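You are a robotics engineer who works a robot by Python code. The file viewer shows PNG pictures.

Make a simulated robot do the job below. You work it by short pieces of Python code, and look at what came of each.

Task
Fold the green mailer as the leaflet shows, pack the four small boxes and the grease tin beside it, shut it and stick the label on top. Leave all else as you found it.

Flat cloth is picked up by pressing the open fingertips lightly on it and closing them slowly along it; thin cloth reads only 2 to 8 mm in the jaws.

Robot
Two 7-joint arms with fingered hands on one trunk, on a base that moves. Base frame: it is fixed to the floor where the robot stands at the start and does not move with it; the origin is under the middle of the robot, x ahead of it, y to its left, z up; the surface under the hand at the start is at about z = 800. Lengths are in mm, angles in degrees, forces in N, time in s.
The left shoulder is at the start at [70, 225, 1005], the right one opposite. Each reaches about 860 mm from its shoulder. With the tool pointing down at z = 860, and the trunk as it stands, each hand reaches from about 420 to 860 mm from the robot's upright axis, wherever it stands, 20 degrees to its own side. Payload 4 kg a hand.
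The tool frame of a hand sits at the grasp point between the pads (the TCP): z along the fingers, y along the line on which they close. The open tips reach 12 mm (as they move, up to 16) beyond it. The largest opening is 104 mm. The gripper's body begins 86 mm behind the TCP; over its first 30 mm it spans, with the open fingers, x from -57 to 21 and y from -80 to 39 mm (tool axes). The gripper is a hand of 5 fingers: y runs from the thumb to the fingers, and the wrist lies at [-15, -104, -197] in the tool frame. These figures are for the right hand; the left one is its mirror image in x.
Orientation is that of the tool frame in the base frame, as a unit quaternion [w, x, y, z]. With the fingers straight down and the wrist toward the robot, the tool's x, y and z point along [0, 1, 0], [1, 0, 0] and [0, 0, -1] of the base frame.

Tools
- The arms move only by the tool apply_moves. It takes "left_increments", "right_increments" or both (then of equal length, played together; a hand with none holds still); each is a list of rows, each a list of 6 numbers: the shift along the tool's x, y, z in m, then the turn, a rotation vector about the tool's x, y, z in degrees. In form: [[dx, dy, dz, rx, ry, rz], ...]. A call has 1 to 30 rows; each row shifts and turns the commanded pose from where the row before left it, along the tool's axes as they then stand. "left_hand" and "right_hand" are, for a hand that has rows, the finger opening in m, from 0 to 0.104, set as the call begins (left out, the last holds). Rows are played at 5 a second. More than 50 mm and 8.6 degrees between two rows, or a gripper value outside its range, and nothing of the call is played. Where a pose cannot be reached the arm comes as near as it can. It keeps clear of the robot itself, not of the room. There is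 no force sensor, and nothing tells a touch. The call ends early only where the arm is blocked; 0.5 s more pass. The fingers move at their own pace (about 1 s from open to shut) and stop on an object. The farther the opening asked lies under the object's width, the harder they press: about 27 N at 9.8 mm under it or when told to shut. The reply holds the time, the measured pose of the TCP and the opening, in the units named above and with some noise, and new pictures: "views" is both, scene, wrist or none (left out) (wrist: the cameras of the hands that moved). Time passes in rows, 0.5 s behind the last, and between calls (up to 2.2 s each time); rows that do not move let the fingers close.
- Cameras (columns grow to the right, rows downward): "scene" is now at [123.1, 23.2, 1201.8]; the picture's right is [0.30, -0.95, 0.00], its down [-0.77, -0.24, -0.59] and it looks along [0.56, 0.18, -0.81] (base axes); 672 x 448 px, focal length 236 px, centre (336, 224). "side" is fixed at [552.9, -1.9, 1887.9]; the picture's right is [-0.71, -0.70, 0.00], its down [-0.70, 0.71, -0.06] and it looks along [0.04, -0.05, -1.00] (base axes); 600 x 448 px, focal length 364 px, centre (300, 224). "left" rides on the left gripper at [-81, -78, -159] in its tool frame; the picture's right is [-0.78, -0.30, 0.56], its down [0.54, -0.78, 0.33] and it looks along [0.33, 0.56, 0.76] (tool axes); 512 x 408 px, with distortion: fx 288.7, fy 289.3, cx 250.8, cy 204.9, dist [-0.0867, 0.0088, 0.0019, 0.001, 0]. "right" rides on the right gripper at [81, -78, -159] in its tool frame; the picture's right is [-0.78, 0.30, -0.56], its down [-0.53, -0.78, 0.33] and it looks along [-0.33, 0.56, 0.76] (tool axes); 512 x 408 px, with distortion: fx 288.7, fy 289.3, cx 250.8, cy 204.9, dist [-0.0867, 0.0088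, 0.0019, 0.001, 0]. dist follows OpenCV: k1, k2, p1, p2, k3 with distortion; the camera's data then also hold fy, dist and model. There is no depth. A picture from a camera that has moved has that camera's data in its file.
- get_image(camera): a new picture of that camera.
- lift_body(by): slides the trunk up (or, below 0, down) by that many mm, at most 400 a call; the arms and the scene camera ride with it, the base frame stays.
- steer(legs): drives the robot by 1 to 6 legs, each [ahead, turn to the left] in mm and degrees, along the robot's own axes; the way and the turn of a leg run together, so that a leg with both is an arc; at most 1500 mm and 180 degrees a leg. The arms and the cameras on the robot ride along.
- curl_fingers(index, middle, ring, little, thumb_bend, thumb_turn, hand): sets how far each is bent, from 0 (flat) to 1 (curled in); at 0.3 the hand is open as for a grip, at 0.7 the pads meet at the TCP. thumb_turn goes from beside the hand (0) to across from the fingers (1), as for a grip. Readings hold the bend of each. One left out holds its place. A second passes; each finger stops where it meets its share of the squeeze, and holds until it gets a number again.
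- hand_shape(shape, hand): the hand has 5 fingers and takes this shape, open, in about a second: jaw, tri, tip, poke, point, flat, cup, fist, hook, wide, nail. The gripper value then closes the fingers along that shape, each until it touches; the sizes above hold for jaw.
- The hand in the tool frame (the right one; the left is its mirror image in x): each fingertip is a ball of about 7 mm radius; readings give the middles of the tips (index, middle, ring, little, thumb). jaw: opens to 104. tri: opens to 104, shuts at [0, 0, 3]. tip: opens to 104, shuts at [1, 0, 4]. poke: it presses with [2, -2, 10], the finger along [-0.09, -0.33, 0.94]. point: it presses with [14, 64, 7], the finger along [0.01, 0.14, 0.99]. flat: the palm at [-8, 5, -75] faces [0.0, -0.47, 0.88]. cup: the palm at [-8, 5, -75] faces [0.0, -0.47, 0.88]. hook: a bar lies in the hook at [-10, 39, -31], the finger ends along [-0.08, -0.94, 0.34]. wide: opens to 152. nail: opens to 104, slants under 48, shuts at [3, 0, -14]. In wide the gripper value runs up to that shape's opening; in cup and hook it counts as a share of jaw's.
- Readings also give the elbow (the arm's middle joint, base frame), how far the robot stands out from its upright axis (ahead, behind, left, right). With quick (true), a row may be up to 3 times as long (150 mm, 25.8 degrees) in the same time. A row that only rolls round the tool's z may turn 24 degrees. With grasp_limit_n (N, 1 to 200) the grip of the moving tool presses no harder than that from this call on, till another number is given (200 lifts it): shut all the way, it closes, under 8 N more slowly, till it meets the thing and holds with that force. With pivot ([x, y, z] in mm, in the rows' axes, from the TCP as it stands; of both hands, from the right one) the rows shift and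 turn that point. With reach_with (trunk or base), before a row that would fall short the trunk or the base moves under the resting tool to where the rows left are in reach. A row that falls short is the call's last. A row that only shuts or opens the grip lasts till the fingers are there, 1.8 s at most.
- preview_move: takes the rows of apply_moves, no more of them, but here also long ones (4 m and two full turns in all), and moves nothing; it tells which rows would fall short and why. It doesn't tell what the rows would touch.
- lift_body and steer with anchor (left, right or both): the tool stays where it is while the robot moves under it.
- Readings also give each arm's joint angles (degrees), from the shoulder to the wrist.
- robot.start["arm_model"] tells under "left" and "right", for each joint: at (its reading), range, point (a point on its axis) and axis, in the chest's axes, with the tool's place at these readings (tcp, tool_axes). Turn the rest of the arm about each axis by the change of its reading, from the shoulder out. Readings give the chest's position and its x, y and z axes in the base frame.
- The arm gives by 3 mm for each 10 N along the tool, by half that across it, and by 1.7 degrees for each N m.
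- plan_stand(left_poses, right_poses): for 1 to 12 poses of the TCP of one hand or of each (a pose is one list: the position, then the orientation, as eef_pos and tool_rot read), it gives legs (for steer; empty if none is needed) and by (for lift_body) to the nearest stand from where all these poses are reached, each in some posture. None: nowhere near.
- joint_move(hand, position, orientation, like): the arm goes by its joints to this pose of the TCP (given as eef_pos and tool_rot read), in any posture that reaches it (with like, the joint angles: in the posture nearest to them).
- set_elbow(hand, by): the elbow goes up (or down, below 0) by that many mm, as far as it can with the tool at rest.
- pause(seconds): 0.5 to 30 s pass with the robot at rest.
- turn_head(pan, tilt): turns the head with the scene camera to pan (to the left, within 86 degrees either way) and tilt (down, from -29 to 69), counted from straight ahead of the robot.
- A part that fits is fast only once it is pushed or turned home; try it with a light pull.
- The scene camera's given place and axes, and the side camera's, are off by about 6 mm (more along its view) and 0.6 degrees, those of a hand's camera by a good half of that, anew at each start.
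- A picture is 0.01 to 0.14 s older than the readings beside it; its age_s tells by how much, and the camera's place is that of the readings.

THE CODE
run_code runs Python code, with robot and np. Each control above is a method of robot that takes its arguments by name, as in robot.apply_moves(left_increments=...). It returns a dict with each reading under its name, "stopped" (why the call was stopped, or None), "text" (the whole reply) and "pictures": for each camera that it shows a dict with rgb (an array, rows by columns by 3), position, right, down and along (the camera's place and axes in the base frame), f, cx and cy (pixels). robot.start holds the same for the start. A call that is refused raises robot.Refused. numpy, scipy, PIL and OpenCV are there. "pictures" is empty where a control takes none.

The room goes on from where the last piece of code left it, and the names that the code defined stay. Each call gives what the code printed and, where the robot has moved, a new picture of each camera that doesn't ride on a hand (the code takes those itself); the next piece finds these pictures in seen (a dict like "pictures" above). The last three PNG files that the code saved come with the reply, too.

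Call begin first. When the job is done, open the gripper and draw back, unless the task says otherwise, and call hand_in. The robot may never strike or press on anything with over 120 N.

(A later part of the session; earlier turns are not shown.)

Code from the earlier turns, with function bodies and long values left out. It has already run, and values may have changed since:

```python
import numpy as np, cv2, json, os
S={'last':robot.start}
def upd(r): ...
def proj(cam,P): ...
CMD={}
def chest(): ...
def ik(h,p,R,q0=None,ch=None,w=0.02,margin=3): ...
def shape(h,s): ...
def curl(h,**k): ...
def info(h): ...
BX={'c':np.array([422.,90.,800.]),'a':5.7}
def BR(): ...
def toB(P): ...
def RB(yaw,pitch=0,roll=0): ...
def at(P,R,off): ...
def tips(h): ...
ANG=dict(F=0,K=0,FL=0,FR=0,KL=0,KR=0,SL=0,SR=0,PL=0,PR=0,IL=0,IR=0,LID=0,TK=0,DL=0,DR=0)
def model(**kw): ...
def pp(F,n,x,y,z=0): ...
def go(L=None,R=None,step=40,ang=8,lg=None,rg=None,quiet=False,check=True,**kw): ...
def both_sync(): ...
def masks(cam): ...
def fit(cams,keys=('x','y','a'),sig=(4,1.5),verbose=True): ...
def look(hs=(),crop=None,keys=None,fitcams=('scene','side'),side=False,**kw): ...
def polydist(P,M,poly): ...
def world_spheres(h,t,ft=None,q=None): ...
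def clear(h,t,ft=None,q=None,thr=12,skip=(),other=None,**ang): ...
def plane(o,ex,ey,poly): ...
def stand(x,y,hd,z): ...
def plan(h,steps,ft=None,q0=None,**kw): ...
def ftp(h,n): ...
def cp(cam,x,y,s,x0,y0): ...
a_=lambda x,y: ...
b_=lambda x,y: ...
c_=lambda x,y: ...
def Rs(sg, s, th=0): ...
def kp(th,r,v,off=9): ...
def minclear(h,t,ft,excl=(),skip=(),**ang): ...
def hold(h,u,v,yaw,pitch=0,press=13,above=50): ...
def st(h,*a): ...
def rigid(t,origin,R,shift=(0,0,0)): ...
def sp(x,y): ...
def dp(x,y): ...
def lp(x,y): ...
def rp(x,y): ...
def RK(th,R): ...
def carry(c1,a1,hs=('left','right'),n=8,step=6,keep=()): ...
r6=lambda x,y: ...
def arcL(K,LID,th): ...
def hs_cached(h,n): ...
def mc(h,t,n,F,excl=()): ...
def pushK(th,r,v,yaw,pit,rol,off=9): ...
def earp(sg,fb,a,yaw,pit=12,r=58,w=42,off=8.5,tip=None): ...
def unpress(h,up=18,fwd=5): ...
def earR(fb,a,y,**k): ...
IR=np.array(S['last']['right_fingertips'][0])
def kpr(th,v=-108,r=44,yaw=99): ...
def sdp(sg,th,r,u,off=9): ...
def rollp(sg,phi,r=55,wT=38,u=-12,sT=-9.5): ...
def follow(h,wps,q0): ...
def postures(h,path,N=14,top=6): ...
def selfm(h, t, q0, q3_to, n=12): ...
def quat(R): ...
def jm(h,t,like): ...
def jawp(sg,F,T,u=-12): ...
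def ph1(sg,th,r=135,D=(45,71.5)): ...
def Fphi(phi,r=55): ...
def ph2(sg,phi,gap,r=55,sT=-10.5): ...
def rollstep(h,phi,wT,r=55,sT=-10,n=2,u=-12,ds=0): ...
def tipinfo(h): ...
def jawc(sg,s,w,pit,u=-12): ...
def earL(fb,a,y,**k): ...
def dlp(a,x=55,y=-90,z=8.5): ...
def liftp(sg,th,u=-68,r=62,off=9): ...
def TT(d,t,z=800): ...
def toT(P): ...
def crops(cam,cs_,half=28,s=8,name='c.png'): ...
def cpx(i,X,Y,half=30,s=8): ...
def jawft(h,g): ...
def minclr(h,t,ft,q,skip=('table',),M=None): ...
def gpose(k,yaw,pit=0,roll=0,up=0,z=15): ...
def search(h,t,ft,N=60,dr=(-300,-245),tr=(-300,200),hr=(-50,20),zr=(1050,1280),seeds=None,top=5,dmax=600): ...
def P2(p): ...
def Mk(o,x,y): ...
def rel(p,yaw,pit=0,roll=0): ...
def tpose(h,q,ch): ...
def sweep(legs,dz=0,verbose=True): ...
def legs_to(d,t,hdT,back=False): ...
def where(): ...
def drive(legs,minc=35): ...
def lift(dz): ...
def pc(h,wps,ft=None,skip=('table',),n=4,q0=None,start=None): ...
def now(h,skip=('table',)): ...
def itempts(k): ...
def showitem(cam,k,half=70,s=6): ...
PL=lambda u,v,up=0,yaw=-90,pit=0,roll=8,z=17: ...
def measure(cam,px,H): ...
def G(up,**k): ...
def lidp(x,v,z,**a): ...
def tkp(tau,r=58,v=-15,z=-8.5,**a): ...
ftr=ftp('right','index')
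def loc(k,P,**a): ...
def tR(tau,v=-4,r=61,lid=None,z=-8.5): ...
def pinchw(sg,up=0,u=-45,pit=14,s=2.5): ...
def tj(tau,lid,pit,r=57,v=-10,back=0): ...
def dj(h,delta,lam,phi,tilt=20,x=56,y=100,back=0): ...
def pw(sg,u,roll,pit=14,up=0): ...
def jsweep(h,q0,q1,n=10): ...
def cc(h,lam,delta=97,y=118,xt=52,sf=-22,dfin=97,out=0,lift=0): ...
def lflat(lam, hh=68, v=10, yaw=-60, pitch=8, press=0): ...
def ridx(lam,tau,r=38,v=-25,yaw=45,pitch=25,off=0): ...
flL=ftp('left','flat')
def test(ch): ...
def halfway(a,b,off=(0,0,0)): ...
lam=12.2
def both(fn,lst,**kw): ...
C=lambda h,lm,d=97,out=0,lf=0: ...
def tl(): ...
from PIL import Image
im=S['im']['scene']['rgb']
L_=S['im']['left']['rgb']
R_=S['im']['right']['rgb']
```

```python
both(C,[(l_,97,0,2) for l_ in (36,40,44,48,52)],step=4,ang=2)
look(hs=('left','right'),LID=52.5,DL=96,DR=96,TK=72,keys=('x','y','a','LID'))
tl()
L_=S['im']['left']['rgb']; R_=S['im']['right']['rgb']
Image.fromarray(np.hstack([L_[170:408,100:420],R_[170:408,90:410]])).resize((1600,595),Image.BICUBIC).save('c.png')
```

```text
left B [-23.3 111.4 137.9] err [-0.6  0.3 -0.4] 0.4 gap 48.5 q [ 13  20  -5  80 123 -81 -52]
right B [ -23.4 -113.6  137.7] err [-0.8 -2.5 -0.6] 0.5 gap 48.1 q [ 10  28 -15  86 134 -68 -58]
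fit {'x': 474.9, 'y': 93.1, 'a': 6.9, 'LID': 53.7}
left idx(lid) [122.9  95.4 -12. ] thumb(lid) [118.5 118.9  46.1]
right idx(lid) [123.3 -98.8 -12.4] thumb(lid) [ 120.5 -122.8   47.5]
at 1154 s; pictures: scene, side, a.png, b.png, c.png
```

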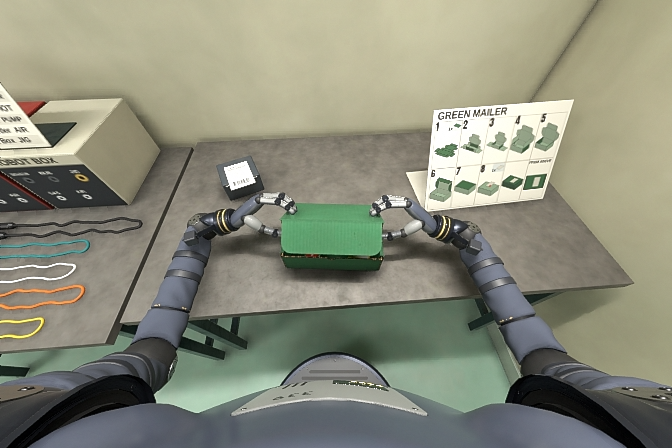

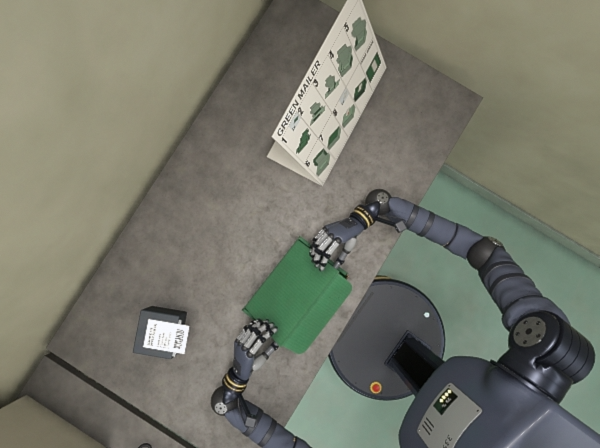

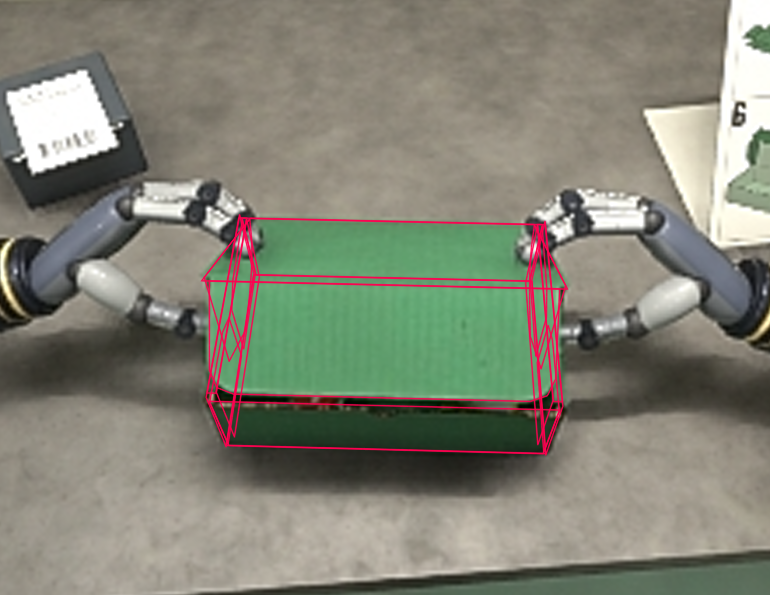

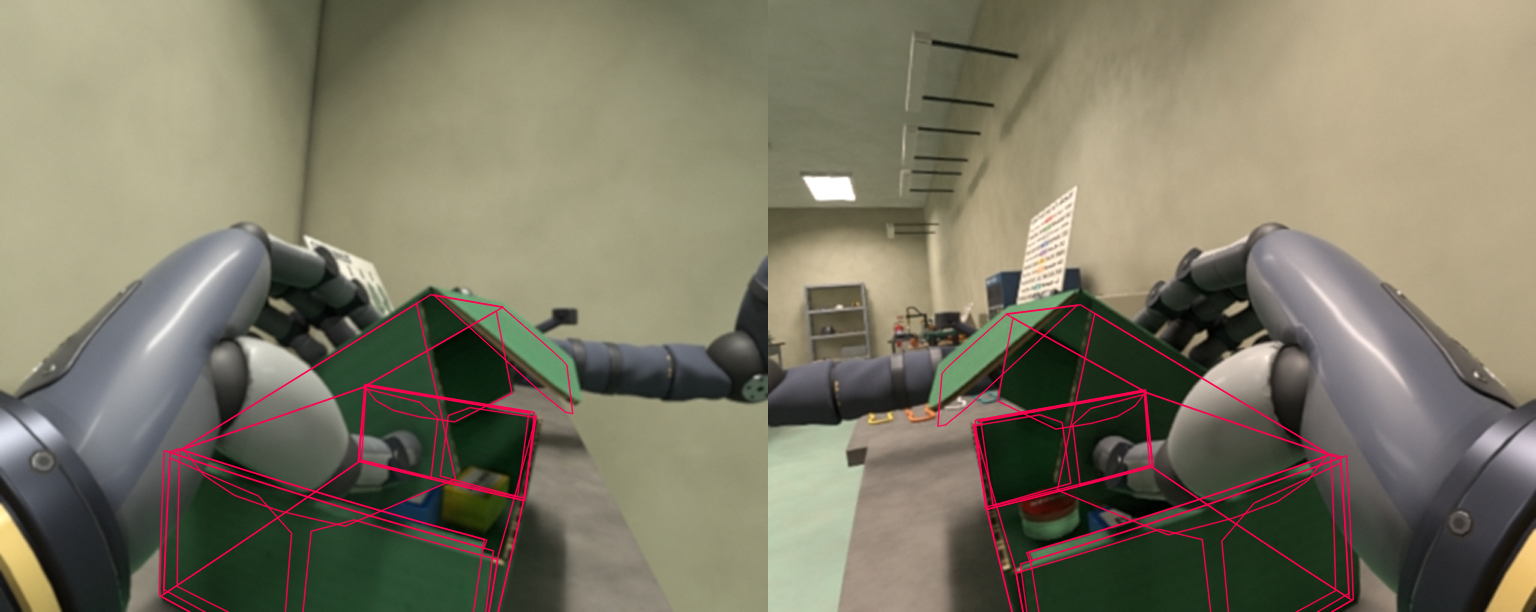

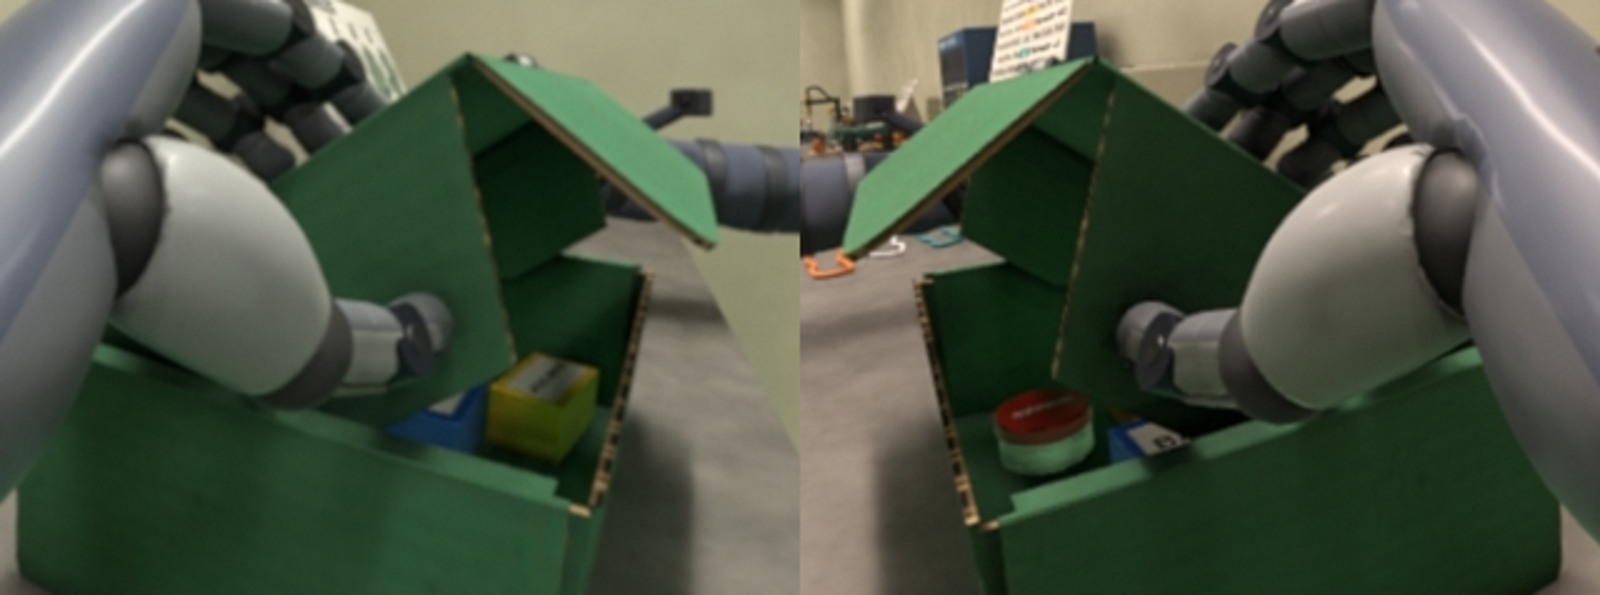

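```python
BX['c']=np.array([475.6,92.2,800.]); BX['a']=6.5
both(C,[(52,97,6,2),(52,97,12,2),(50,97,13,4),(47,97,14,6),(44,97,15,8)],step=4,ang=2)
look(hs=('left','right'),LID=50,DL=89,DR=89,TK=72)
fit([S['im']['scene'],S['im']['side'],S['im']['left'],S['im']['right']],keys=('x','y','a','LID','TK'))
tl()
```

```text
left B [-10.6 126.4 156.5] err [-1.   0.3 -0.2] 0.2 gap 49.0 q [ 15  22  -5  81 124 -79 -42]
right B [  -9.  -127.4  156.6] err [ 0.6 -1.3 -0.1] 0.3 gap 48.5 q [ 12  32 -16  87 136 -66 -48]
fit {'x': 474.0, 'y': 92.3, 'a': 6.9, 'LID': 41.7, 'TK': 68.7}
left idx(lid) [123.5 110.7 -10.4] thumb(lid) [115.  134.1  47.6]
right idx(lid) [ 123.  -112.1  -11.7] thumb(lid) [ 115.9 -136.1   48.8]
at 1157 s; pictures: scene, side, a.png, b.png
```

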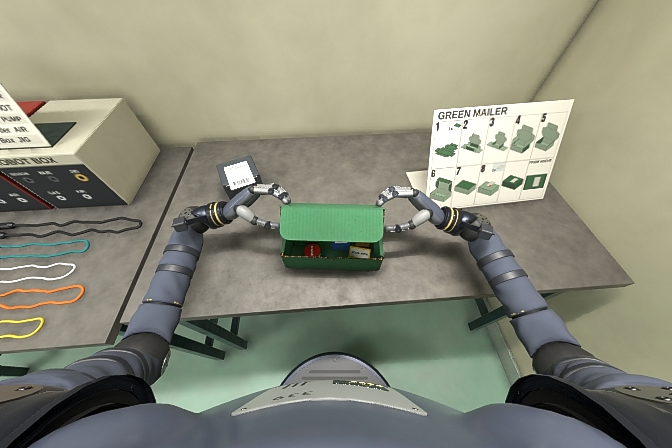

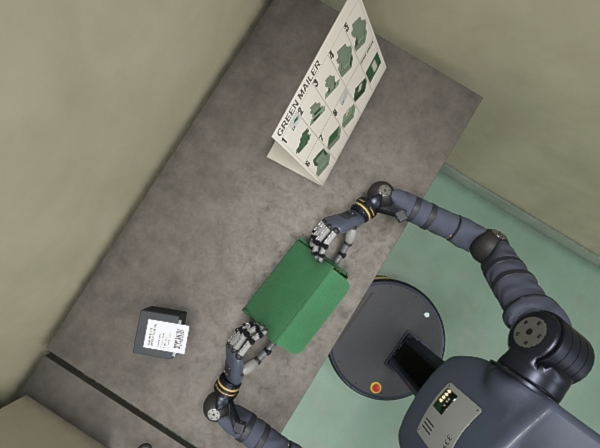

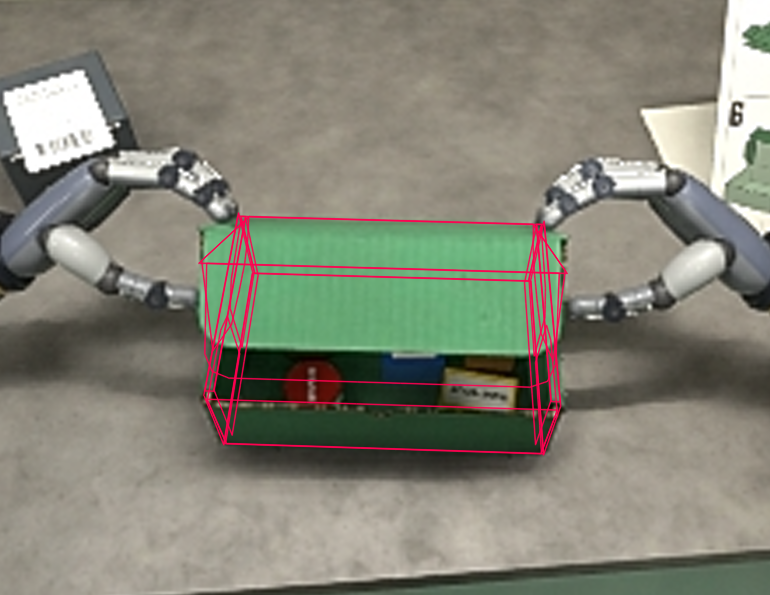

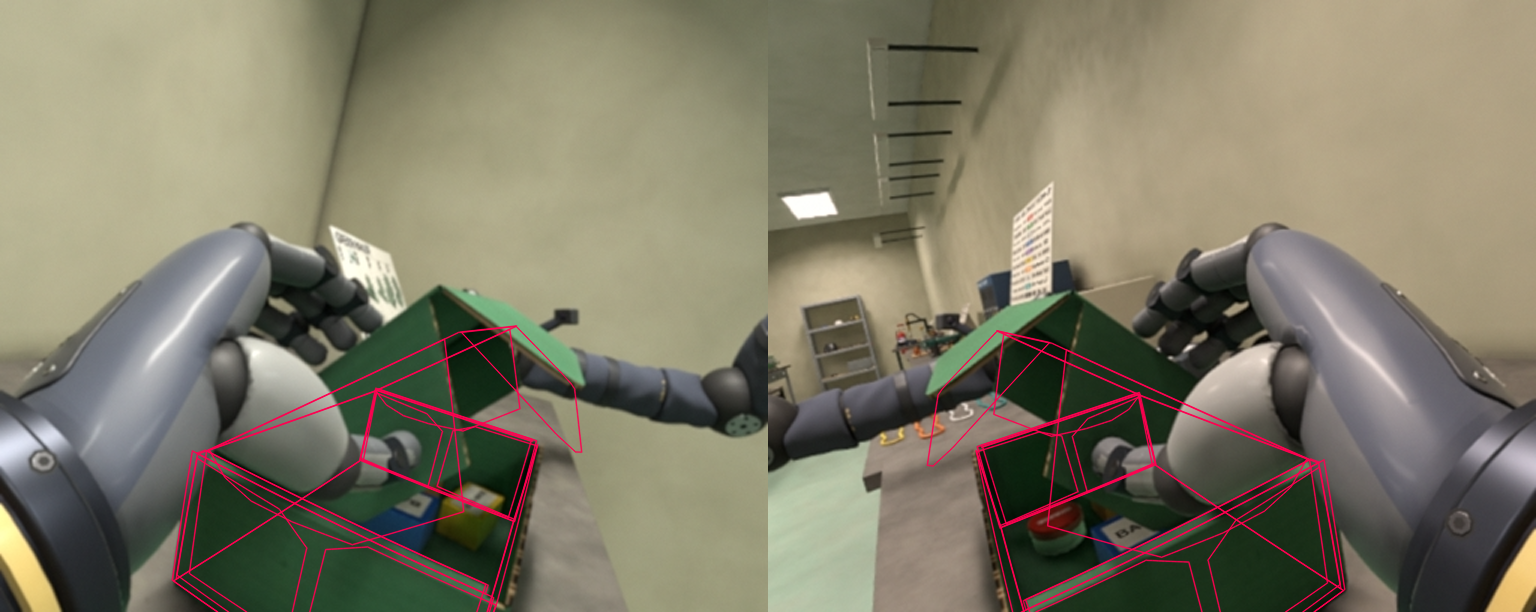

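```python
both(C,[(41,97,15,8),(38,97,15,8)],step=4,ang=2)
look(hs=('left','right'),LID=40,DL=89,DR=89,TK=70)
fit([S['im']['scene'],S['im']['side'],S['im']['left'],S['im']['right']],keys=('x','y','a','LID','TK'))
tl()
```

```text
left B [ -3.4 126.3 165.6] err [-2.1  0.3 -0.4] 0.3 gap 49.0 q [ 15  24  -7  82 124 -76 -35]
right B [  -2.6 -125.9  167.1] err [-1.3  0.2  1.1] 0.3 gap 48.5 q [ 14  33 -17  87 136 -64 -41]
fit {'x': 474.0, 'y': 92.1, 'a': 6.9, 'LID': 40.9, 'TK': 68.9}
left idx(lid) [124.1 110.9 -19. ] thumb(lid) [121.3 134.5  39.6]
right idx(lid) [ 124.4 -110.   -21.6] thumb(lid) [ 122.5 -134.4   39.2]
at 1158 s; pictures: scene, side, a.png, b.png
```

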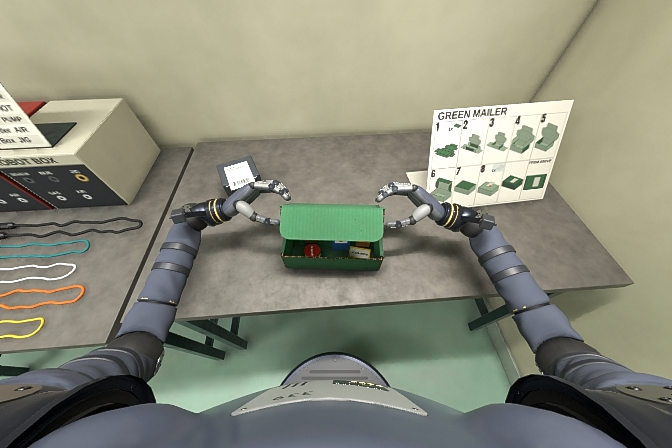

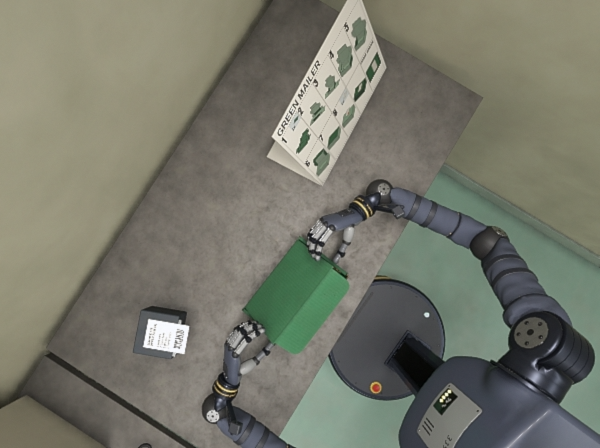

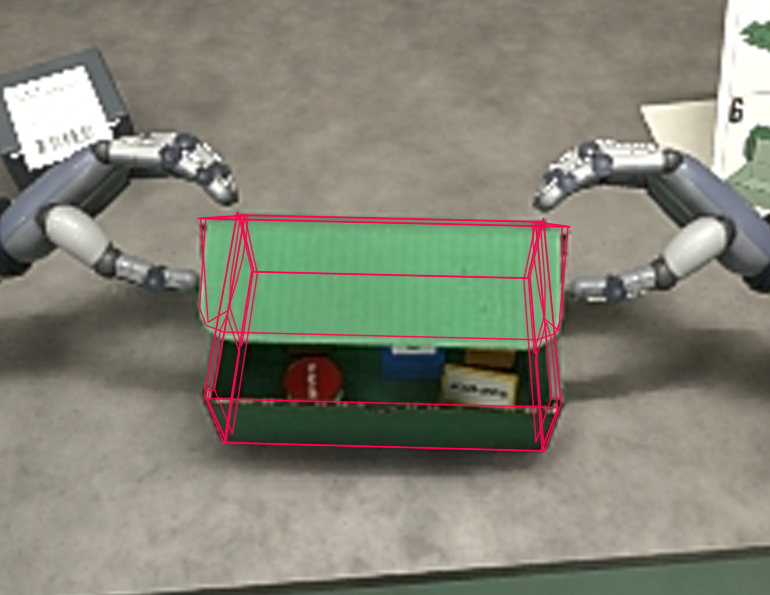

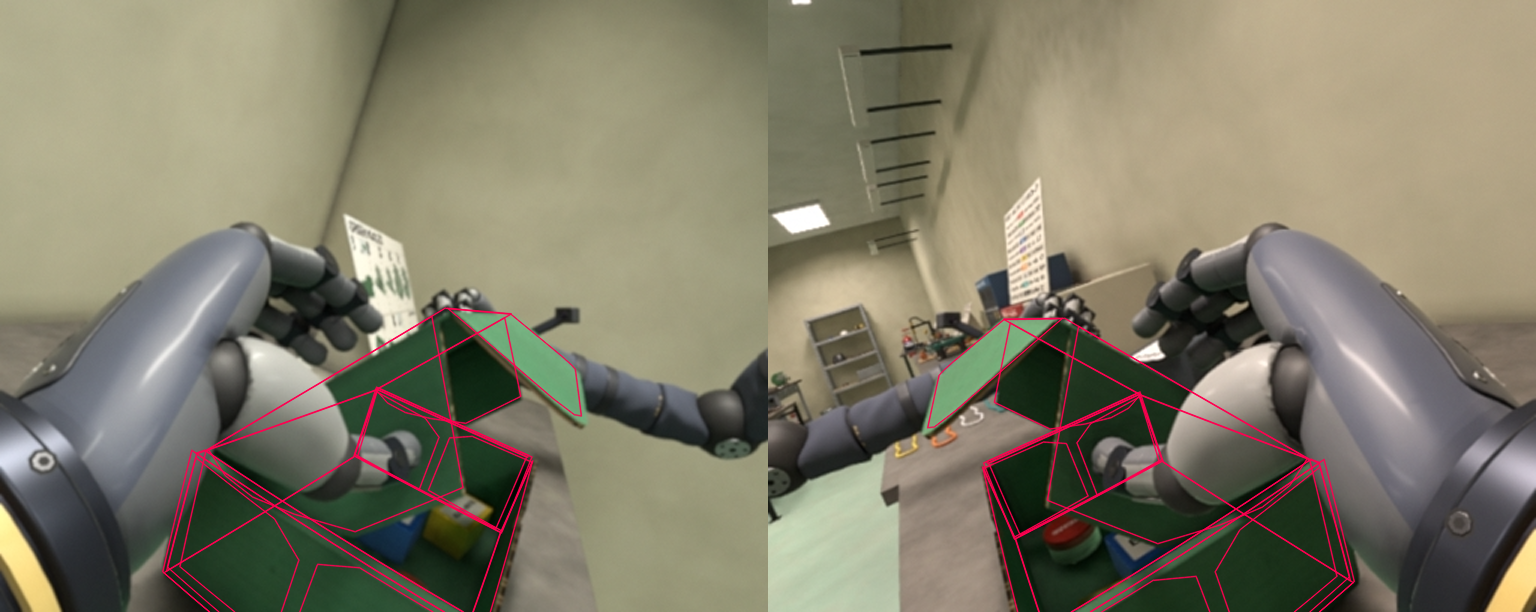

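```python
import cv2
def ov(cam,crop,sc=4,keys=('TK','LID','F','SL','SR')):
    x0,y0,x1,y1=crop
    im=np.array(Image.fromarray(cam['rgb'][y0:y1,x0:x1]).resize(((x1-x0)*sc,(y1-y0)*sc),Image.BICUBIC))
    im=np.clip(im.astype(float)*1.35,0,255).astype(np.uint8)
    M_=model()
    for k in keys:
        F,poly=M_[k]
        P=[]
        for a,b in zip(poly,poly[1:]+poly[:1]):
            for s in np.linspace(0,1,8):
                x,y=np.array(a)*(1-s)+np.array(b)*s
                P.append((np.array(proj(cam,pp(M_,k,x,y,0))).ravel()[:2]-[x0,y0]+0.5)*sc)
        cv2.polylines(im,[np.array(P).round().astype(np.int32)],True,(255,0,60),1,cv2.LINE_AA)
    return im
Image.fromarray(np.hstack([ov(S['im']['left'],(240,190,420,400)),ov(S['im']['right'],(90,190,270,400))])).save('a.png')
```

```text
at 1158 s; pictures: a.png
```

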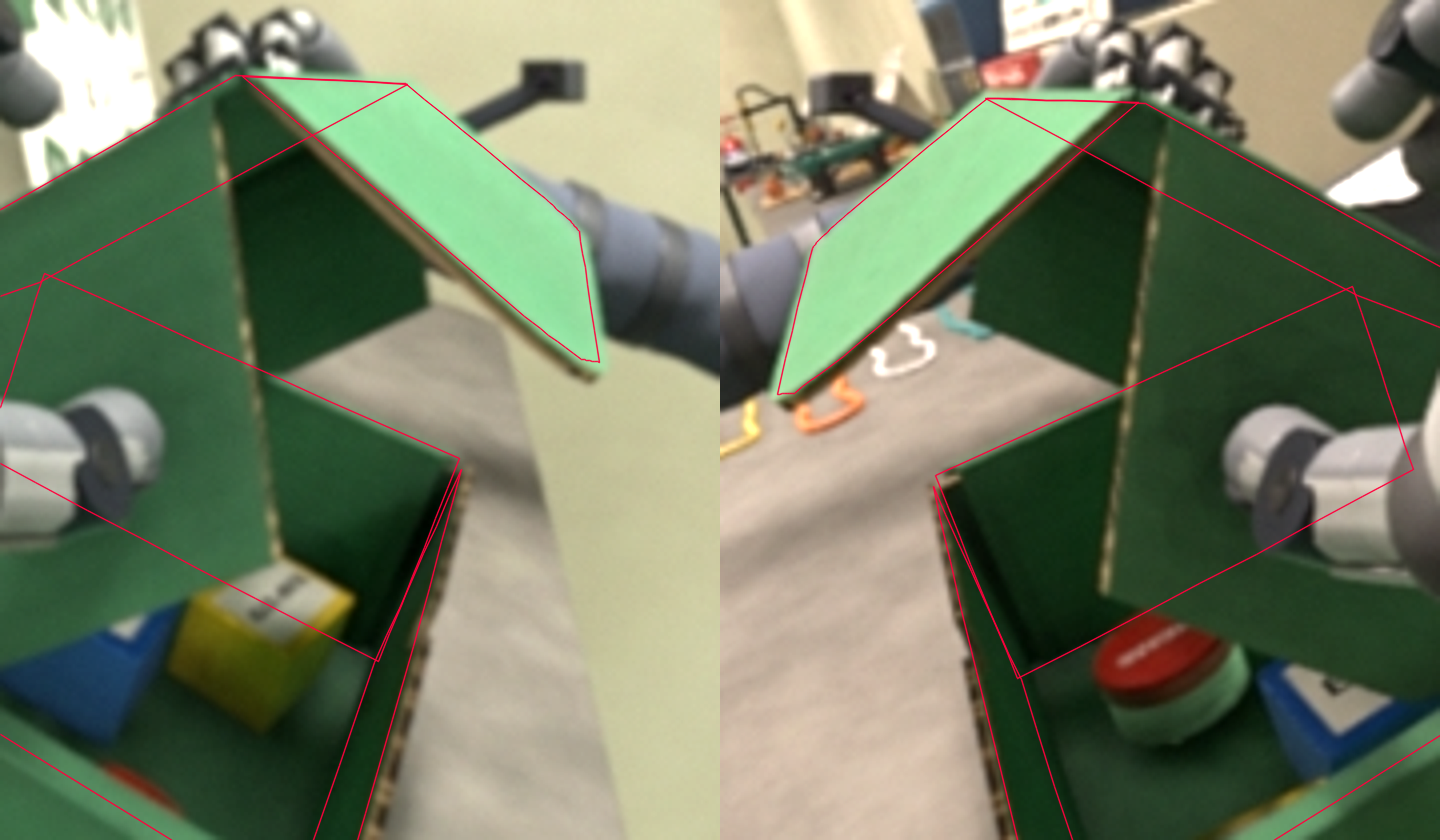

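```python
BX['c']=np.array([474.6,92.1,800.]); BX['a']=6.8; ANG.update(LID=41,TK=69,F=89.5)
both(C,[(38,97,35,10),(38,97,60,14)],step=15,quiet=True)
def ridx(lam,tau,r=40,v=-20,yaw=28,pitch=0,off=0):
    return at(tkp(tau,r=r,v=v,z=-8.5-off,LID=lam),RB(yaw,pitch),IR)
seq=[(41,69,-25,30),(41,69,-25,0),(46,78,-18,0),(49,87,-12,0),(52,96,-5,0),(55,103,0,0),(58,108,4,0),(66,108,8,0),(71,105,8,0)]
cp0,cR0=chest()
for back in (0,50):
    ch=(cp0-BR()@np.array([back,0,0.]),cR0); S['ch']=ch
    q=np.array([-10,20,-10,120,60,-50,-40.]); ql=np.array([40,35,-40,85,110,-80,-10.])
    for lm,tau,pit,off in seq:
        t=ridx(lm,tau,pitch=pit,off=off); q,e1,e2=ik('right',t[0],t[1],q,ch=ch)
        tl_=lflat(lm,hh=62); ql,e3,_=ik('left',tl_[0],tl_[1],ql,ch=ch)
        print(lm,tau,q.round(),round(e1,1),clear('right',t,ftr,q,thr=16,other=None,LID=lm,TK=tau),'|',ql.round(),round(e3,1))
S['ch']=None
print(S['last']['left_joint angles'],S['last']['right_joint angles'])
```

```text
41 69 [  72.   28.  -61.  134.   80. -112.   70.] 0.0  | [ 55.  31. -50.  82.  99. -93.  -2.] 0.0
41 69 [  69.   30.  -64.  133.   74. -109.   67.] 0.0 TK:indexT-1,indexM+11 | [ 55.  31. -50.  82.  99. -93.  -2.] 0.0
46 78 [  64.   33.  -68.  140.   62. -104.   68.] 0.0 TK:indexT-1,indexM+10 | [ 53.  33. -50.  88.  96. -89.  -3.] 0.0
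49 87 [  59.   35.  -70.  141.   52. -102.   66.] 5.7 TK:indexT-1,indexM+10 | [ 51.  35. -50.  91.  94. -87.  -3.] 0.0
52 96 [ 52.  36. -71. 141.  40. -98.  63.] 13.6 TK:indexT-1,indexM+9 | [ 50.  36. -49.  94.  93. -85.  -4.] 0.0
55 103 [ 44.  38. -71. 141.  29. -94.  59.] 17.9 TK:indexT-1,indexM+8 | [ 48.  37. -49.  97.  91. -82.  -4.] 0.0
58 108 [ 39.  40. -73. 141.  19. -88.  58.] 19.7 TK:indexT-1,indexM+8 | [ 47.  38. -49.  99.  88. -80.  -5.] 0.0
66 108 [ 33.  44. -79. 141.   2. -79.  62.] 14.5 TK:indexT-1,indexM+7 | [ 43.  41. -49. 106.  82. -73.  -6.] 0.0
71 105 [ 31.  45. -82. 141.  -2. -77.  64.] 7.6 F:indexT+4,indexM+12 TK:indexT-1,indexM+7 | [ 40.  43. -49. 109.  78. -69.  -7.] 0.0
41 69 [  70.   28.  -58.  125.   76. -112.   60.] 0.0  | [ 61.  25. -52.  66.  98. -95. -10.] 0.0
41 69 [  67.   29.  -61.  123.   71. -109.   57.] 0.0 TK:indexT-1,indexM+11 | [ 61.  25. -52.  66.  98. -95. -10.] 0.0
46 78 [  62.   33.  -64.  131.   61. -103.   58.] 0.0 TK:indexT-1,indexM+10 | [ 58.  27. -51.  73.  96. -91. -10.] 0.0
49 87 [ 58.  37. -66. 135.  51. -97.  58.] 0.0 TK:indexT-1,indexM+10 | [ 57.  29. -51.  77.  95. -89. -10.] 0.0
52 96 [ 53.  40. -70. 138.  38. -91.  59.] 0.0 TK:indexT-1,indexM+9 | [ 55.  30. -51.  80.  93. -87. -10.] 0.0
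55 103 [ 48.  43. -73. 139.  28. -85.  60.] 0.0 TK:indexT-1,indexM+8 | [ 54.  32. -51.  83.  91. -84. -11.] 0.0
58 108 [ 45.  44. -75. 139.  20. -80.  60.] 0.0 TK:indexT-1,indexM+8 | [ 52.  33. -51.  86.  90. -82. -11.] 0.0
66 108 [ 39.  46. -78. 137.   8. -74.  62.] 0.0 TK:indexT-1,indexM+7 | [ 48.  36. -50.  94.  84. -75. -12.] 0.0
71 105 [ 37.  46. -79. 136.   5. -72.  63.] 0.0 F:indexT+4,indexM+12 TK:indexT-1,indexM+7 | [ 46.  38. -50.  97.  81. -70. -13.] 0.0
[17.3, 27.2, -4.3, 76.9, 126.5, -81.3, -35.7] [14.2, 36.0, -13.7, 82.7, 138.0, -69.8, -41.3]
at 1159 s; pictures: scene, side
```

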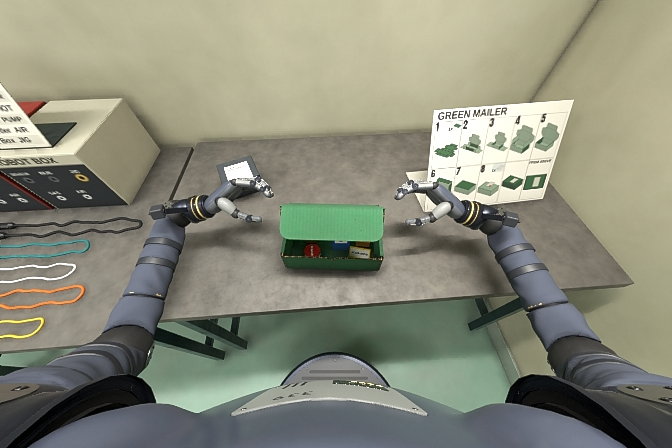

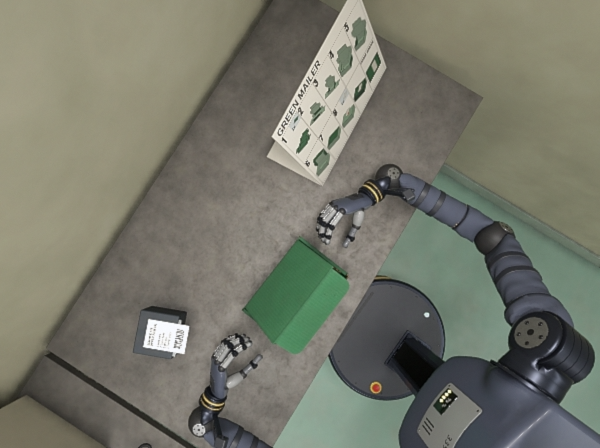

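```python
def scan(back,up,yaw,pits,lyaw=-55,lp=10,show=False):
    ch=(cp0-BR()@np.array([back,0,0.])+np.array([0,0,up]),cR0); S['ch']=ch
    q=np.array([20,30,-30,110,90,-70,-20.]); ql=np.array([40,35,-40,85,110,-80,-10.]); Q=[];QL=[];E=0;cl=[]
    for (lm,tau,_,off),pit in zip(seq,pits):
        t=ridx(lm,tau,yaw=yaw,pitch=pit,off=off); q,e1,e2=ik('right',t[0],t[1],q,ch=ch)
        tl_=lflat(lm,hh=62,yaw=lyaw,pitch=lp); ql,e3,_=ik('left',tl_[0],tl_[1],ql,ch=ch)
        Q.append(q);QL.append(ql);E=max(E,e1,e3)
        if show: print(lm,tau,q.round(),clear('right',t,ftr,q,thr=16,other=None,LID=lm,TK=tau),'|',ql.round(),clear('left',tl_,flL,ql,thr=12,other=None,LID=lm,TK=tau))
    Q=np.array(Q);QL=np.array(QL); S['ch']=None
    print(back,up,yaw,'E',round(E,1),'R q4max',Q[:,3].max().round(),'q6min',Q[:,5].min().round(),'q2',Q[:,1].min().round(),Q[:,1].max().round(),'L q4min',QL[:,3].min().round(),'q6min',QL[:,5].min().round())
for back,up in ((50,0),(50,70),(80,40),(30,100)):
    for yaw in (30,45):
        scan(back,up,yaw,(-15,-15,-10,-6,-2,2,5,8,8))
scan(50,70,40,(-15,-15,-10,-6,-2,2,5,8,8),show=True)
```

```text
50 0 30 E 0.0 R q4max 139.0 q6min -112.0 q2 29.0 45.0 L q4min 73.0 q6min -92.0
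50 0 45 E 0.0 R q4max 135.0 q6min -112.0 q2 29.0 45.0 L q4min 73.0 q6min -92.0
50 70 30 E 0.0 R q4max 134.0 q6min -112.0 q2 26.0 40.0 L q4min 68.0 q6min -87.0
50 70 45 E 0.0 R q4max 130.0 q6min -107.0 q2 29.0 41.0 L q4min 68.0 q6min -87.0
80 40 30 E 0.0 R q4max 131.0 q6min -112.0 q2 26.0 40.0 L q4min 60.0 q6min -91.0
80 40 45 E 0.0 R q4max 126.0 q6min -107.0 q2 29.0 40.0 L q4min 60.0 q6min -91.0
30 100 30 E 0.0 R q4max 135.0 q6min -112.0 q2 25.0 39.0 L q4min 71.0 q6min -85.0
30 100 45 E 0.0 R q4max 132.0 q6min -105.0 q2 30.0 41.0 L q4min 71.0 q6min -85.0
41 69 [  38.   27.  -42.  131.   47. -110.   28.]  | [ 55.  25. -54.  68.  93. -87.  -9.] LID:middleT+0,indexT+2,ringT+2
41 69 [  36.   29.  -44.  128.   44. -104.   25.] TK:indexT-1,indexM+11 | [ 55.  25. -54.  68.  93. -87.  -9.] LID:middleT+0,indexT+2,ringT+2
46 78 [ 29.  32. -45. 131.  38. -95.  24.] TK:indexT-1,indexM+10 | [ 52.  28. -53.  74.  90. -83.  -9.] LID:middleT+0,indexT+2,ringT+2
49 87 [ 24.  35. -45. 131.  34. -87.  23.] TK:indexT-1,indexM+10 | [ 50.  30. -53.  78.  89. -80.  -9.] LID:middleT+0,indexT+2,ringT+2
52 96 [ 19.  37. -45. 131.  29. -79.  22.] TK:indexT-1,indexM+9 | [ 49.  31. -53.  81.  87. -78.  -9.] LID:middleT+0,indexT+2,ringT+2
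55 103 [ 15.  39. -45. 130.  25. -70.  22.] TK:indexT-1,indexM+8 | [ 47.  32. -53.  84.  85. -75.  -9.] LID:middleT+0,indexT+2,ringT+2
58 108 [ 11.  40. -45. 128.  22. -63.  21.] TK:indexT-1,indexM+7 | [ 46.  34. -53.  87.  83. -72. -10.] LID:middleT+0,indexT+2,ringT+2
66 108 [  6.  40. -46. 125.  17. -55.  21.] TK:indexT-1,indexM+6 | [ 41.  36. -53.  93.  77. -65. -11.] LID:middleT+0,indexT+2,ringT+2
71 105 [  5.  40. -46. 124.  16. -53.  21.] F:indexT+4,indexM+12 TK:indexT-1,indexM+6 | [ 38.  38. -53.  96.  73. -60. -12.] LID:middleT+0,indexT+2,ringT+2
50 70 40 E 0.0 R q4max 131.0 q6min -110.0 q2 27.0 40.0 L q4min 68.0 q6min -87.0
at 1159 s; pictures: none, as the robot has not moved
```

```python
shape('left','flat')
shape('right','point'); curl('right',index=0,thumb_bend=1,thumb_turn=1)
if S['last']['right_bend'][0]>0.03: curl('right',index=0)
info('left'); info('right')
LF=lambda lm,press=0,hh=62: lflat(lm,hh=hh,v=8,yaw=-55,pitch=10,press=press)
RI=lambda lm,tau,pit,off=0,r=40: ridx(lm,tau,r=r,v=-18,yaw=42,pitch=pit,off=off)
l1=halfway(CMD['left'],LF(41,-45),(15,15,25)); l2=LF(41,-45)
r2=RI(41,69,-10,off=45); r1=halfway(CMD['right'],r2,(-20,-25,10))
pc('left',[l1,l2],n=6); pc('right',[r1,r2],n=6)
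```

```text
flat 0.2 [0.0, 0.0, 0.0, 0.01, 0.71, 0.0] [[-12.6, 96.0, -24.3], [9.3, 105.8, -20.2], [33.0, 97.0, -24.0], [54.2, 74.7, -37.2], [-40.0, 56.5, -47.2]]
fingers 44.6 [0.01, 1.0, 1.0, 1.0, 1.0, 0.93] [[12.4, 95.9, -23.2], [-8.6, -7.3, -58.5], [-24.3, -9.8, -62.9], [-37.0, -9.1, -66.5], [11.3, 36.2, -33.8]]
[ 225.  120. 1004.] [ 38  34 -22  82 108 -85 -12] IKerr 0.0 91 LID:thumbM
[206.  64. 989.] [ 56  26 -42  80  92 -99   4] IKerr 0.0 46 LID:middleT
[  78. -166. 1010.] [ 13  68 -19 127 105 -48  -3] IKerr 0.0 49 LID:thumbT
[  30.  -96. 1031.] [  61   36  -52  141   69 -104   48] IKerr 5.8 44 TK:indexT
at 1163 s; pictures: scene, side
```

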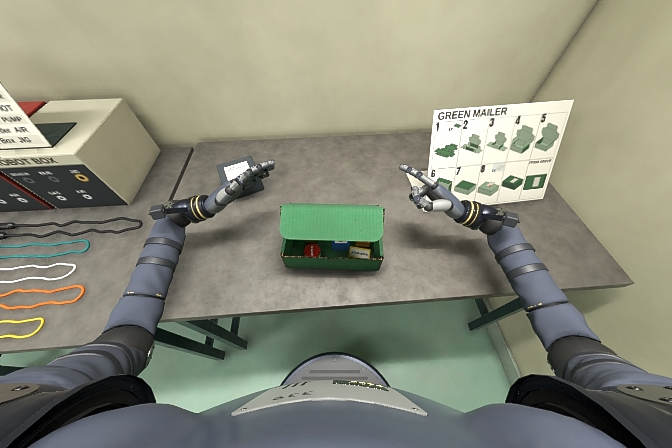

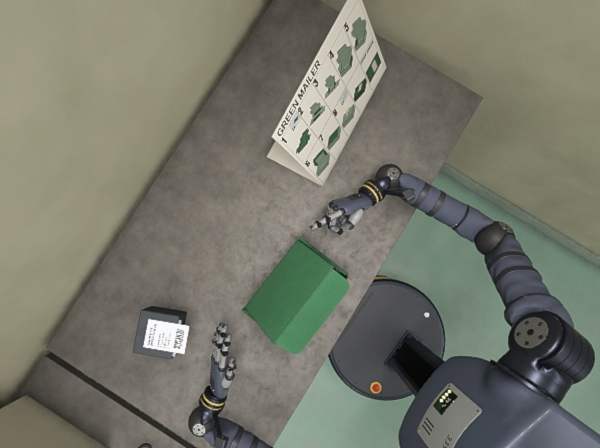

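```python
go(L=[l1],R=[r1],step=25,ang=8)
upd(robot.steer(legs=[[-65,0]],anchor='both')); print(S['last']['stopped'])
upd(robot.lift_body(by=70,anchor='both')); print(S['last']['stopped'])
both_sync(); print(chest()[0])
go(L=[LF(41,-25)],R=[RI(41,69,-10,off=30)],step=22,ang=7)
look(hs=('left','right'),keys=('x','y','a','LID'))
fit([S['im']['scene'],S['im']['side'],S['im']['left'],S['im']['right']],keys=('x','y','a','LID','TK'))
```

```text
left B [ 19.7 142.9 203.4] err [-1.2 -0.2 -0.9] 0.4 gap 0.2 q [ 38  35 -22  82 108 -85 -12]
right B [ -92.9 -158.1  212.6] err [-0.6 -0.9  2.3] 0.2 gap 45.4 q [ 15  70 -22 128 107 -46  -4]
None
None
[ -66.2    7.6 1282.8]
left B [ -6.9  84.1 175.5] err [-0.4 -0.9  0.1] 0.3 gap 0.2 q [ 56  19 -44  58  86 -94 -13]
right B [-143.7  -92.9  216.4] err [-1.2  0.5 -0.5] 0.3 gap 45.4 q [ 48  38 -55 131  52 -92  33]
fit {'x': 474.4, 'y': 92.6, 'a': 7.1, 'LID': 41.7}
fit {'x': 470.9, 'y': 95.3, 'a': 7.3, 'LID': 40.1, 'TK': 70.8}
at 1170 s; pictures: scene, side, a.png, b.png
```

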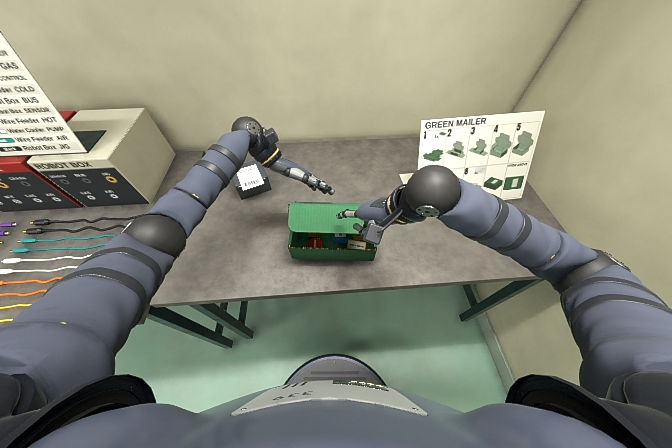

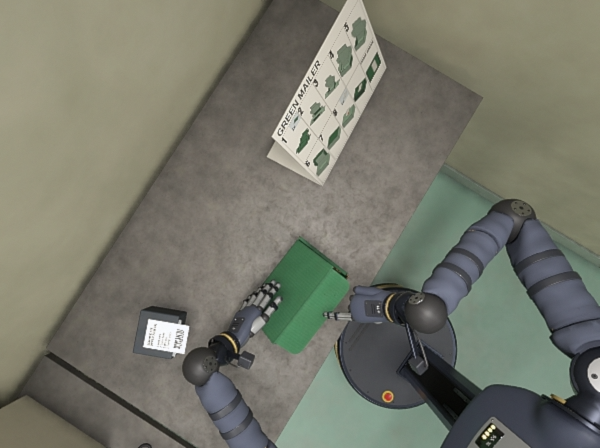

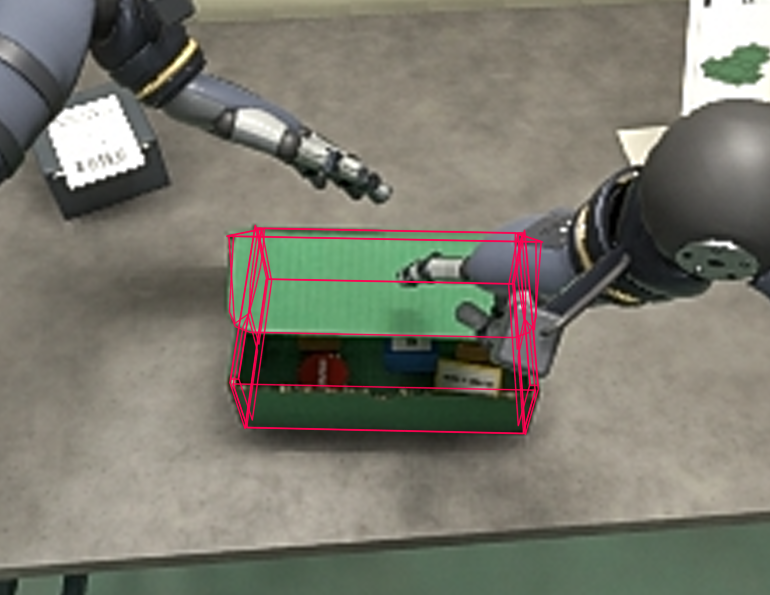

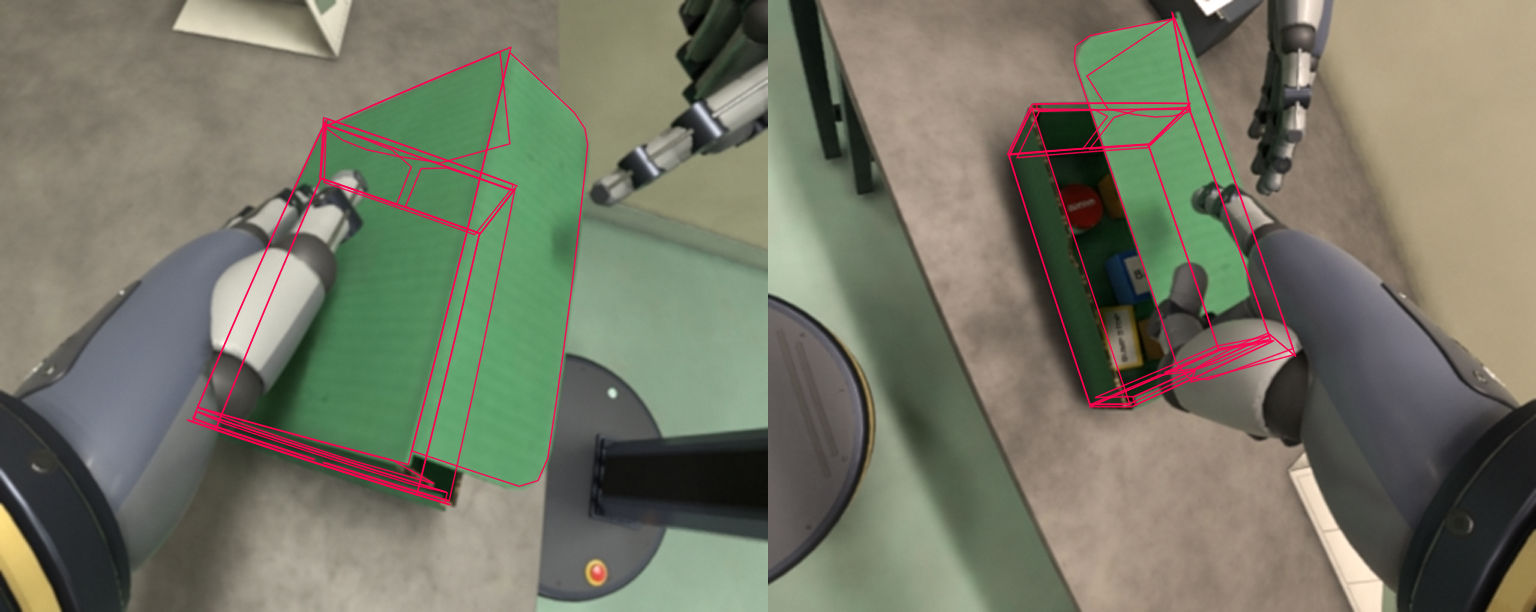

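```python
BX['c']=np.array([473.5,93.0,800.]); BX['a']=7.1; ANG.update(LID=41,TK=70)
go(L=[LF(41,-10),LF(41,0)],R=[RI(41,70,-10,off=12),RI(41,70,-10,off=2)],step=8,quiet=True)
def stepLT(lst,**k):
    go(L=[LF(lm,pr) for lm,tau,pit,pr in lst],R=[RI(lm,tau,pit) for lm,tau,pit,pr in lst],step=4,ang=2,**k)
stepLT([(43,74,-9,3),(46,80,-8,5),(49,88,-5,6),(51,94,-3,6)])
def state(lm,tau):
    look(hs=('left','right'),LID=lm,TK=tau)
    fit([S['im']['scene'],S['im']['side'],S['im']['left'],S['im']['right']],keys=('x','y','a','LID','TK'))
    print('idx in TK',loc('TK',tips('right')[0]).round(1),'B',toB(tips('right')[0]).round(1),'| left mid in LID',loc('LID',tips('left')[1]).round(1))
    info('left');info('right')
state(51,94)
```

```text
left B [-41.   84.2 134. ] err [-0.6 -0.8 -0. ] 0.4 gap 0.2 q [ 45  26 -43  78  81 -84 -11]
right B [-140.3  -91.   135.3] err [-1.5  1.3  1.2] 0.4 gap 43.8 q [ 35  43 -59 128  37 -72  29]
fit {'x': 476.6, 'y': 94.9, 'a': 6.8, 'LID': 57.7, 'TK': 79.2}
idx in TK [ 26.2 -23.   -6.9] B [-78.9 -23.  152.4] | left mid in LID [67.4  6.9 -6.7]
flat 0.2 [0.0, 0.01, 0.0, 0.01, 0.71, 0.0] [[-12.6, 96.0, -24.3], [9.5, 104.1, -18.5], [33.0, 97.0, -24.0], [54.2, 74.7, -37.2], [-40.0, 56.5, -47.2]]
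fingers 43.8 [0.01, 1.0, 1.0, 1.0, 1.0, 0.93] [[8.3, 93.8, -21.8], [-8.6, -7.3, -58.5], [-24.3, -9.8, -62.9], [-37.0, -9.1, -66.5], [11.3, 36.2, -33.8]]
at 1176 s; pictures: scene, side, a.png, b.png
```

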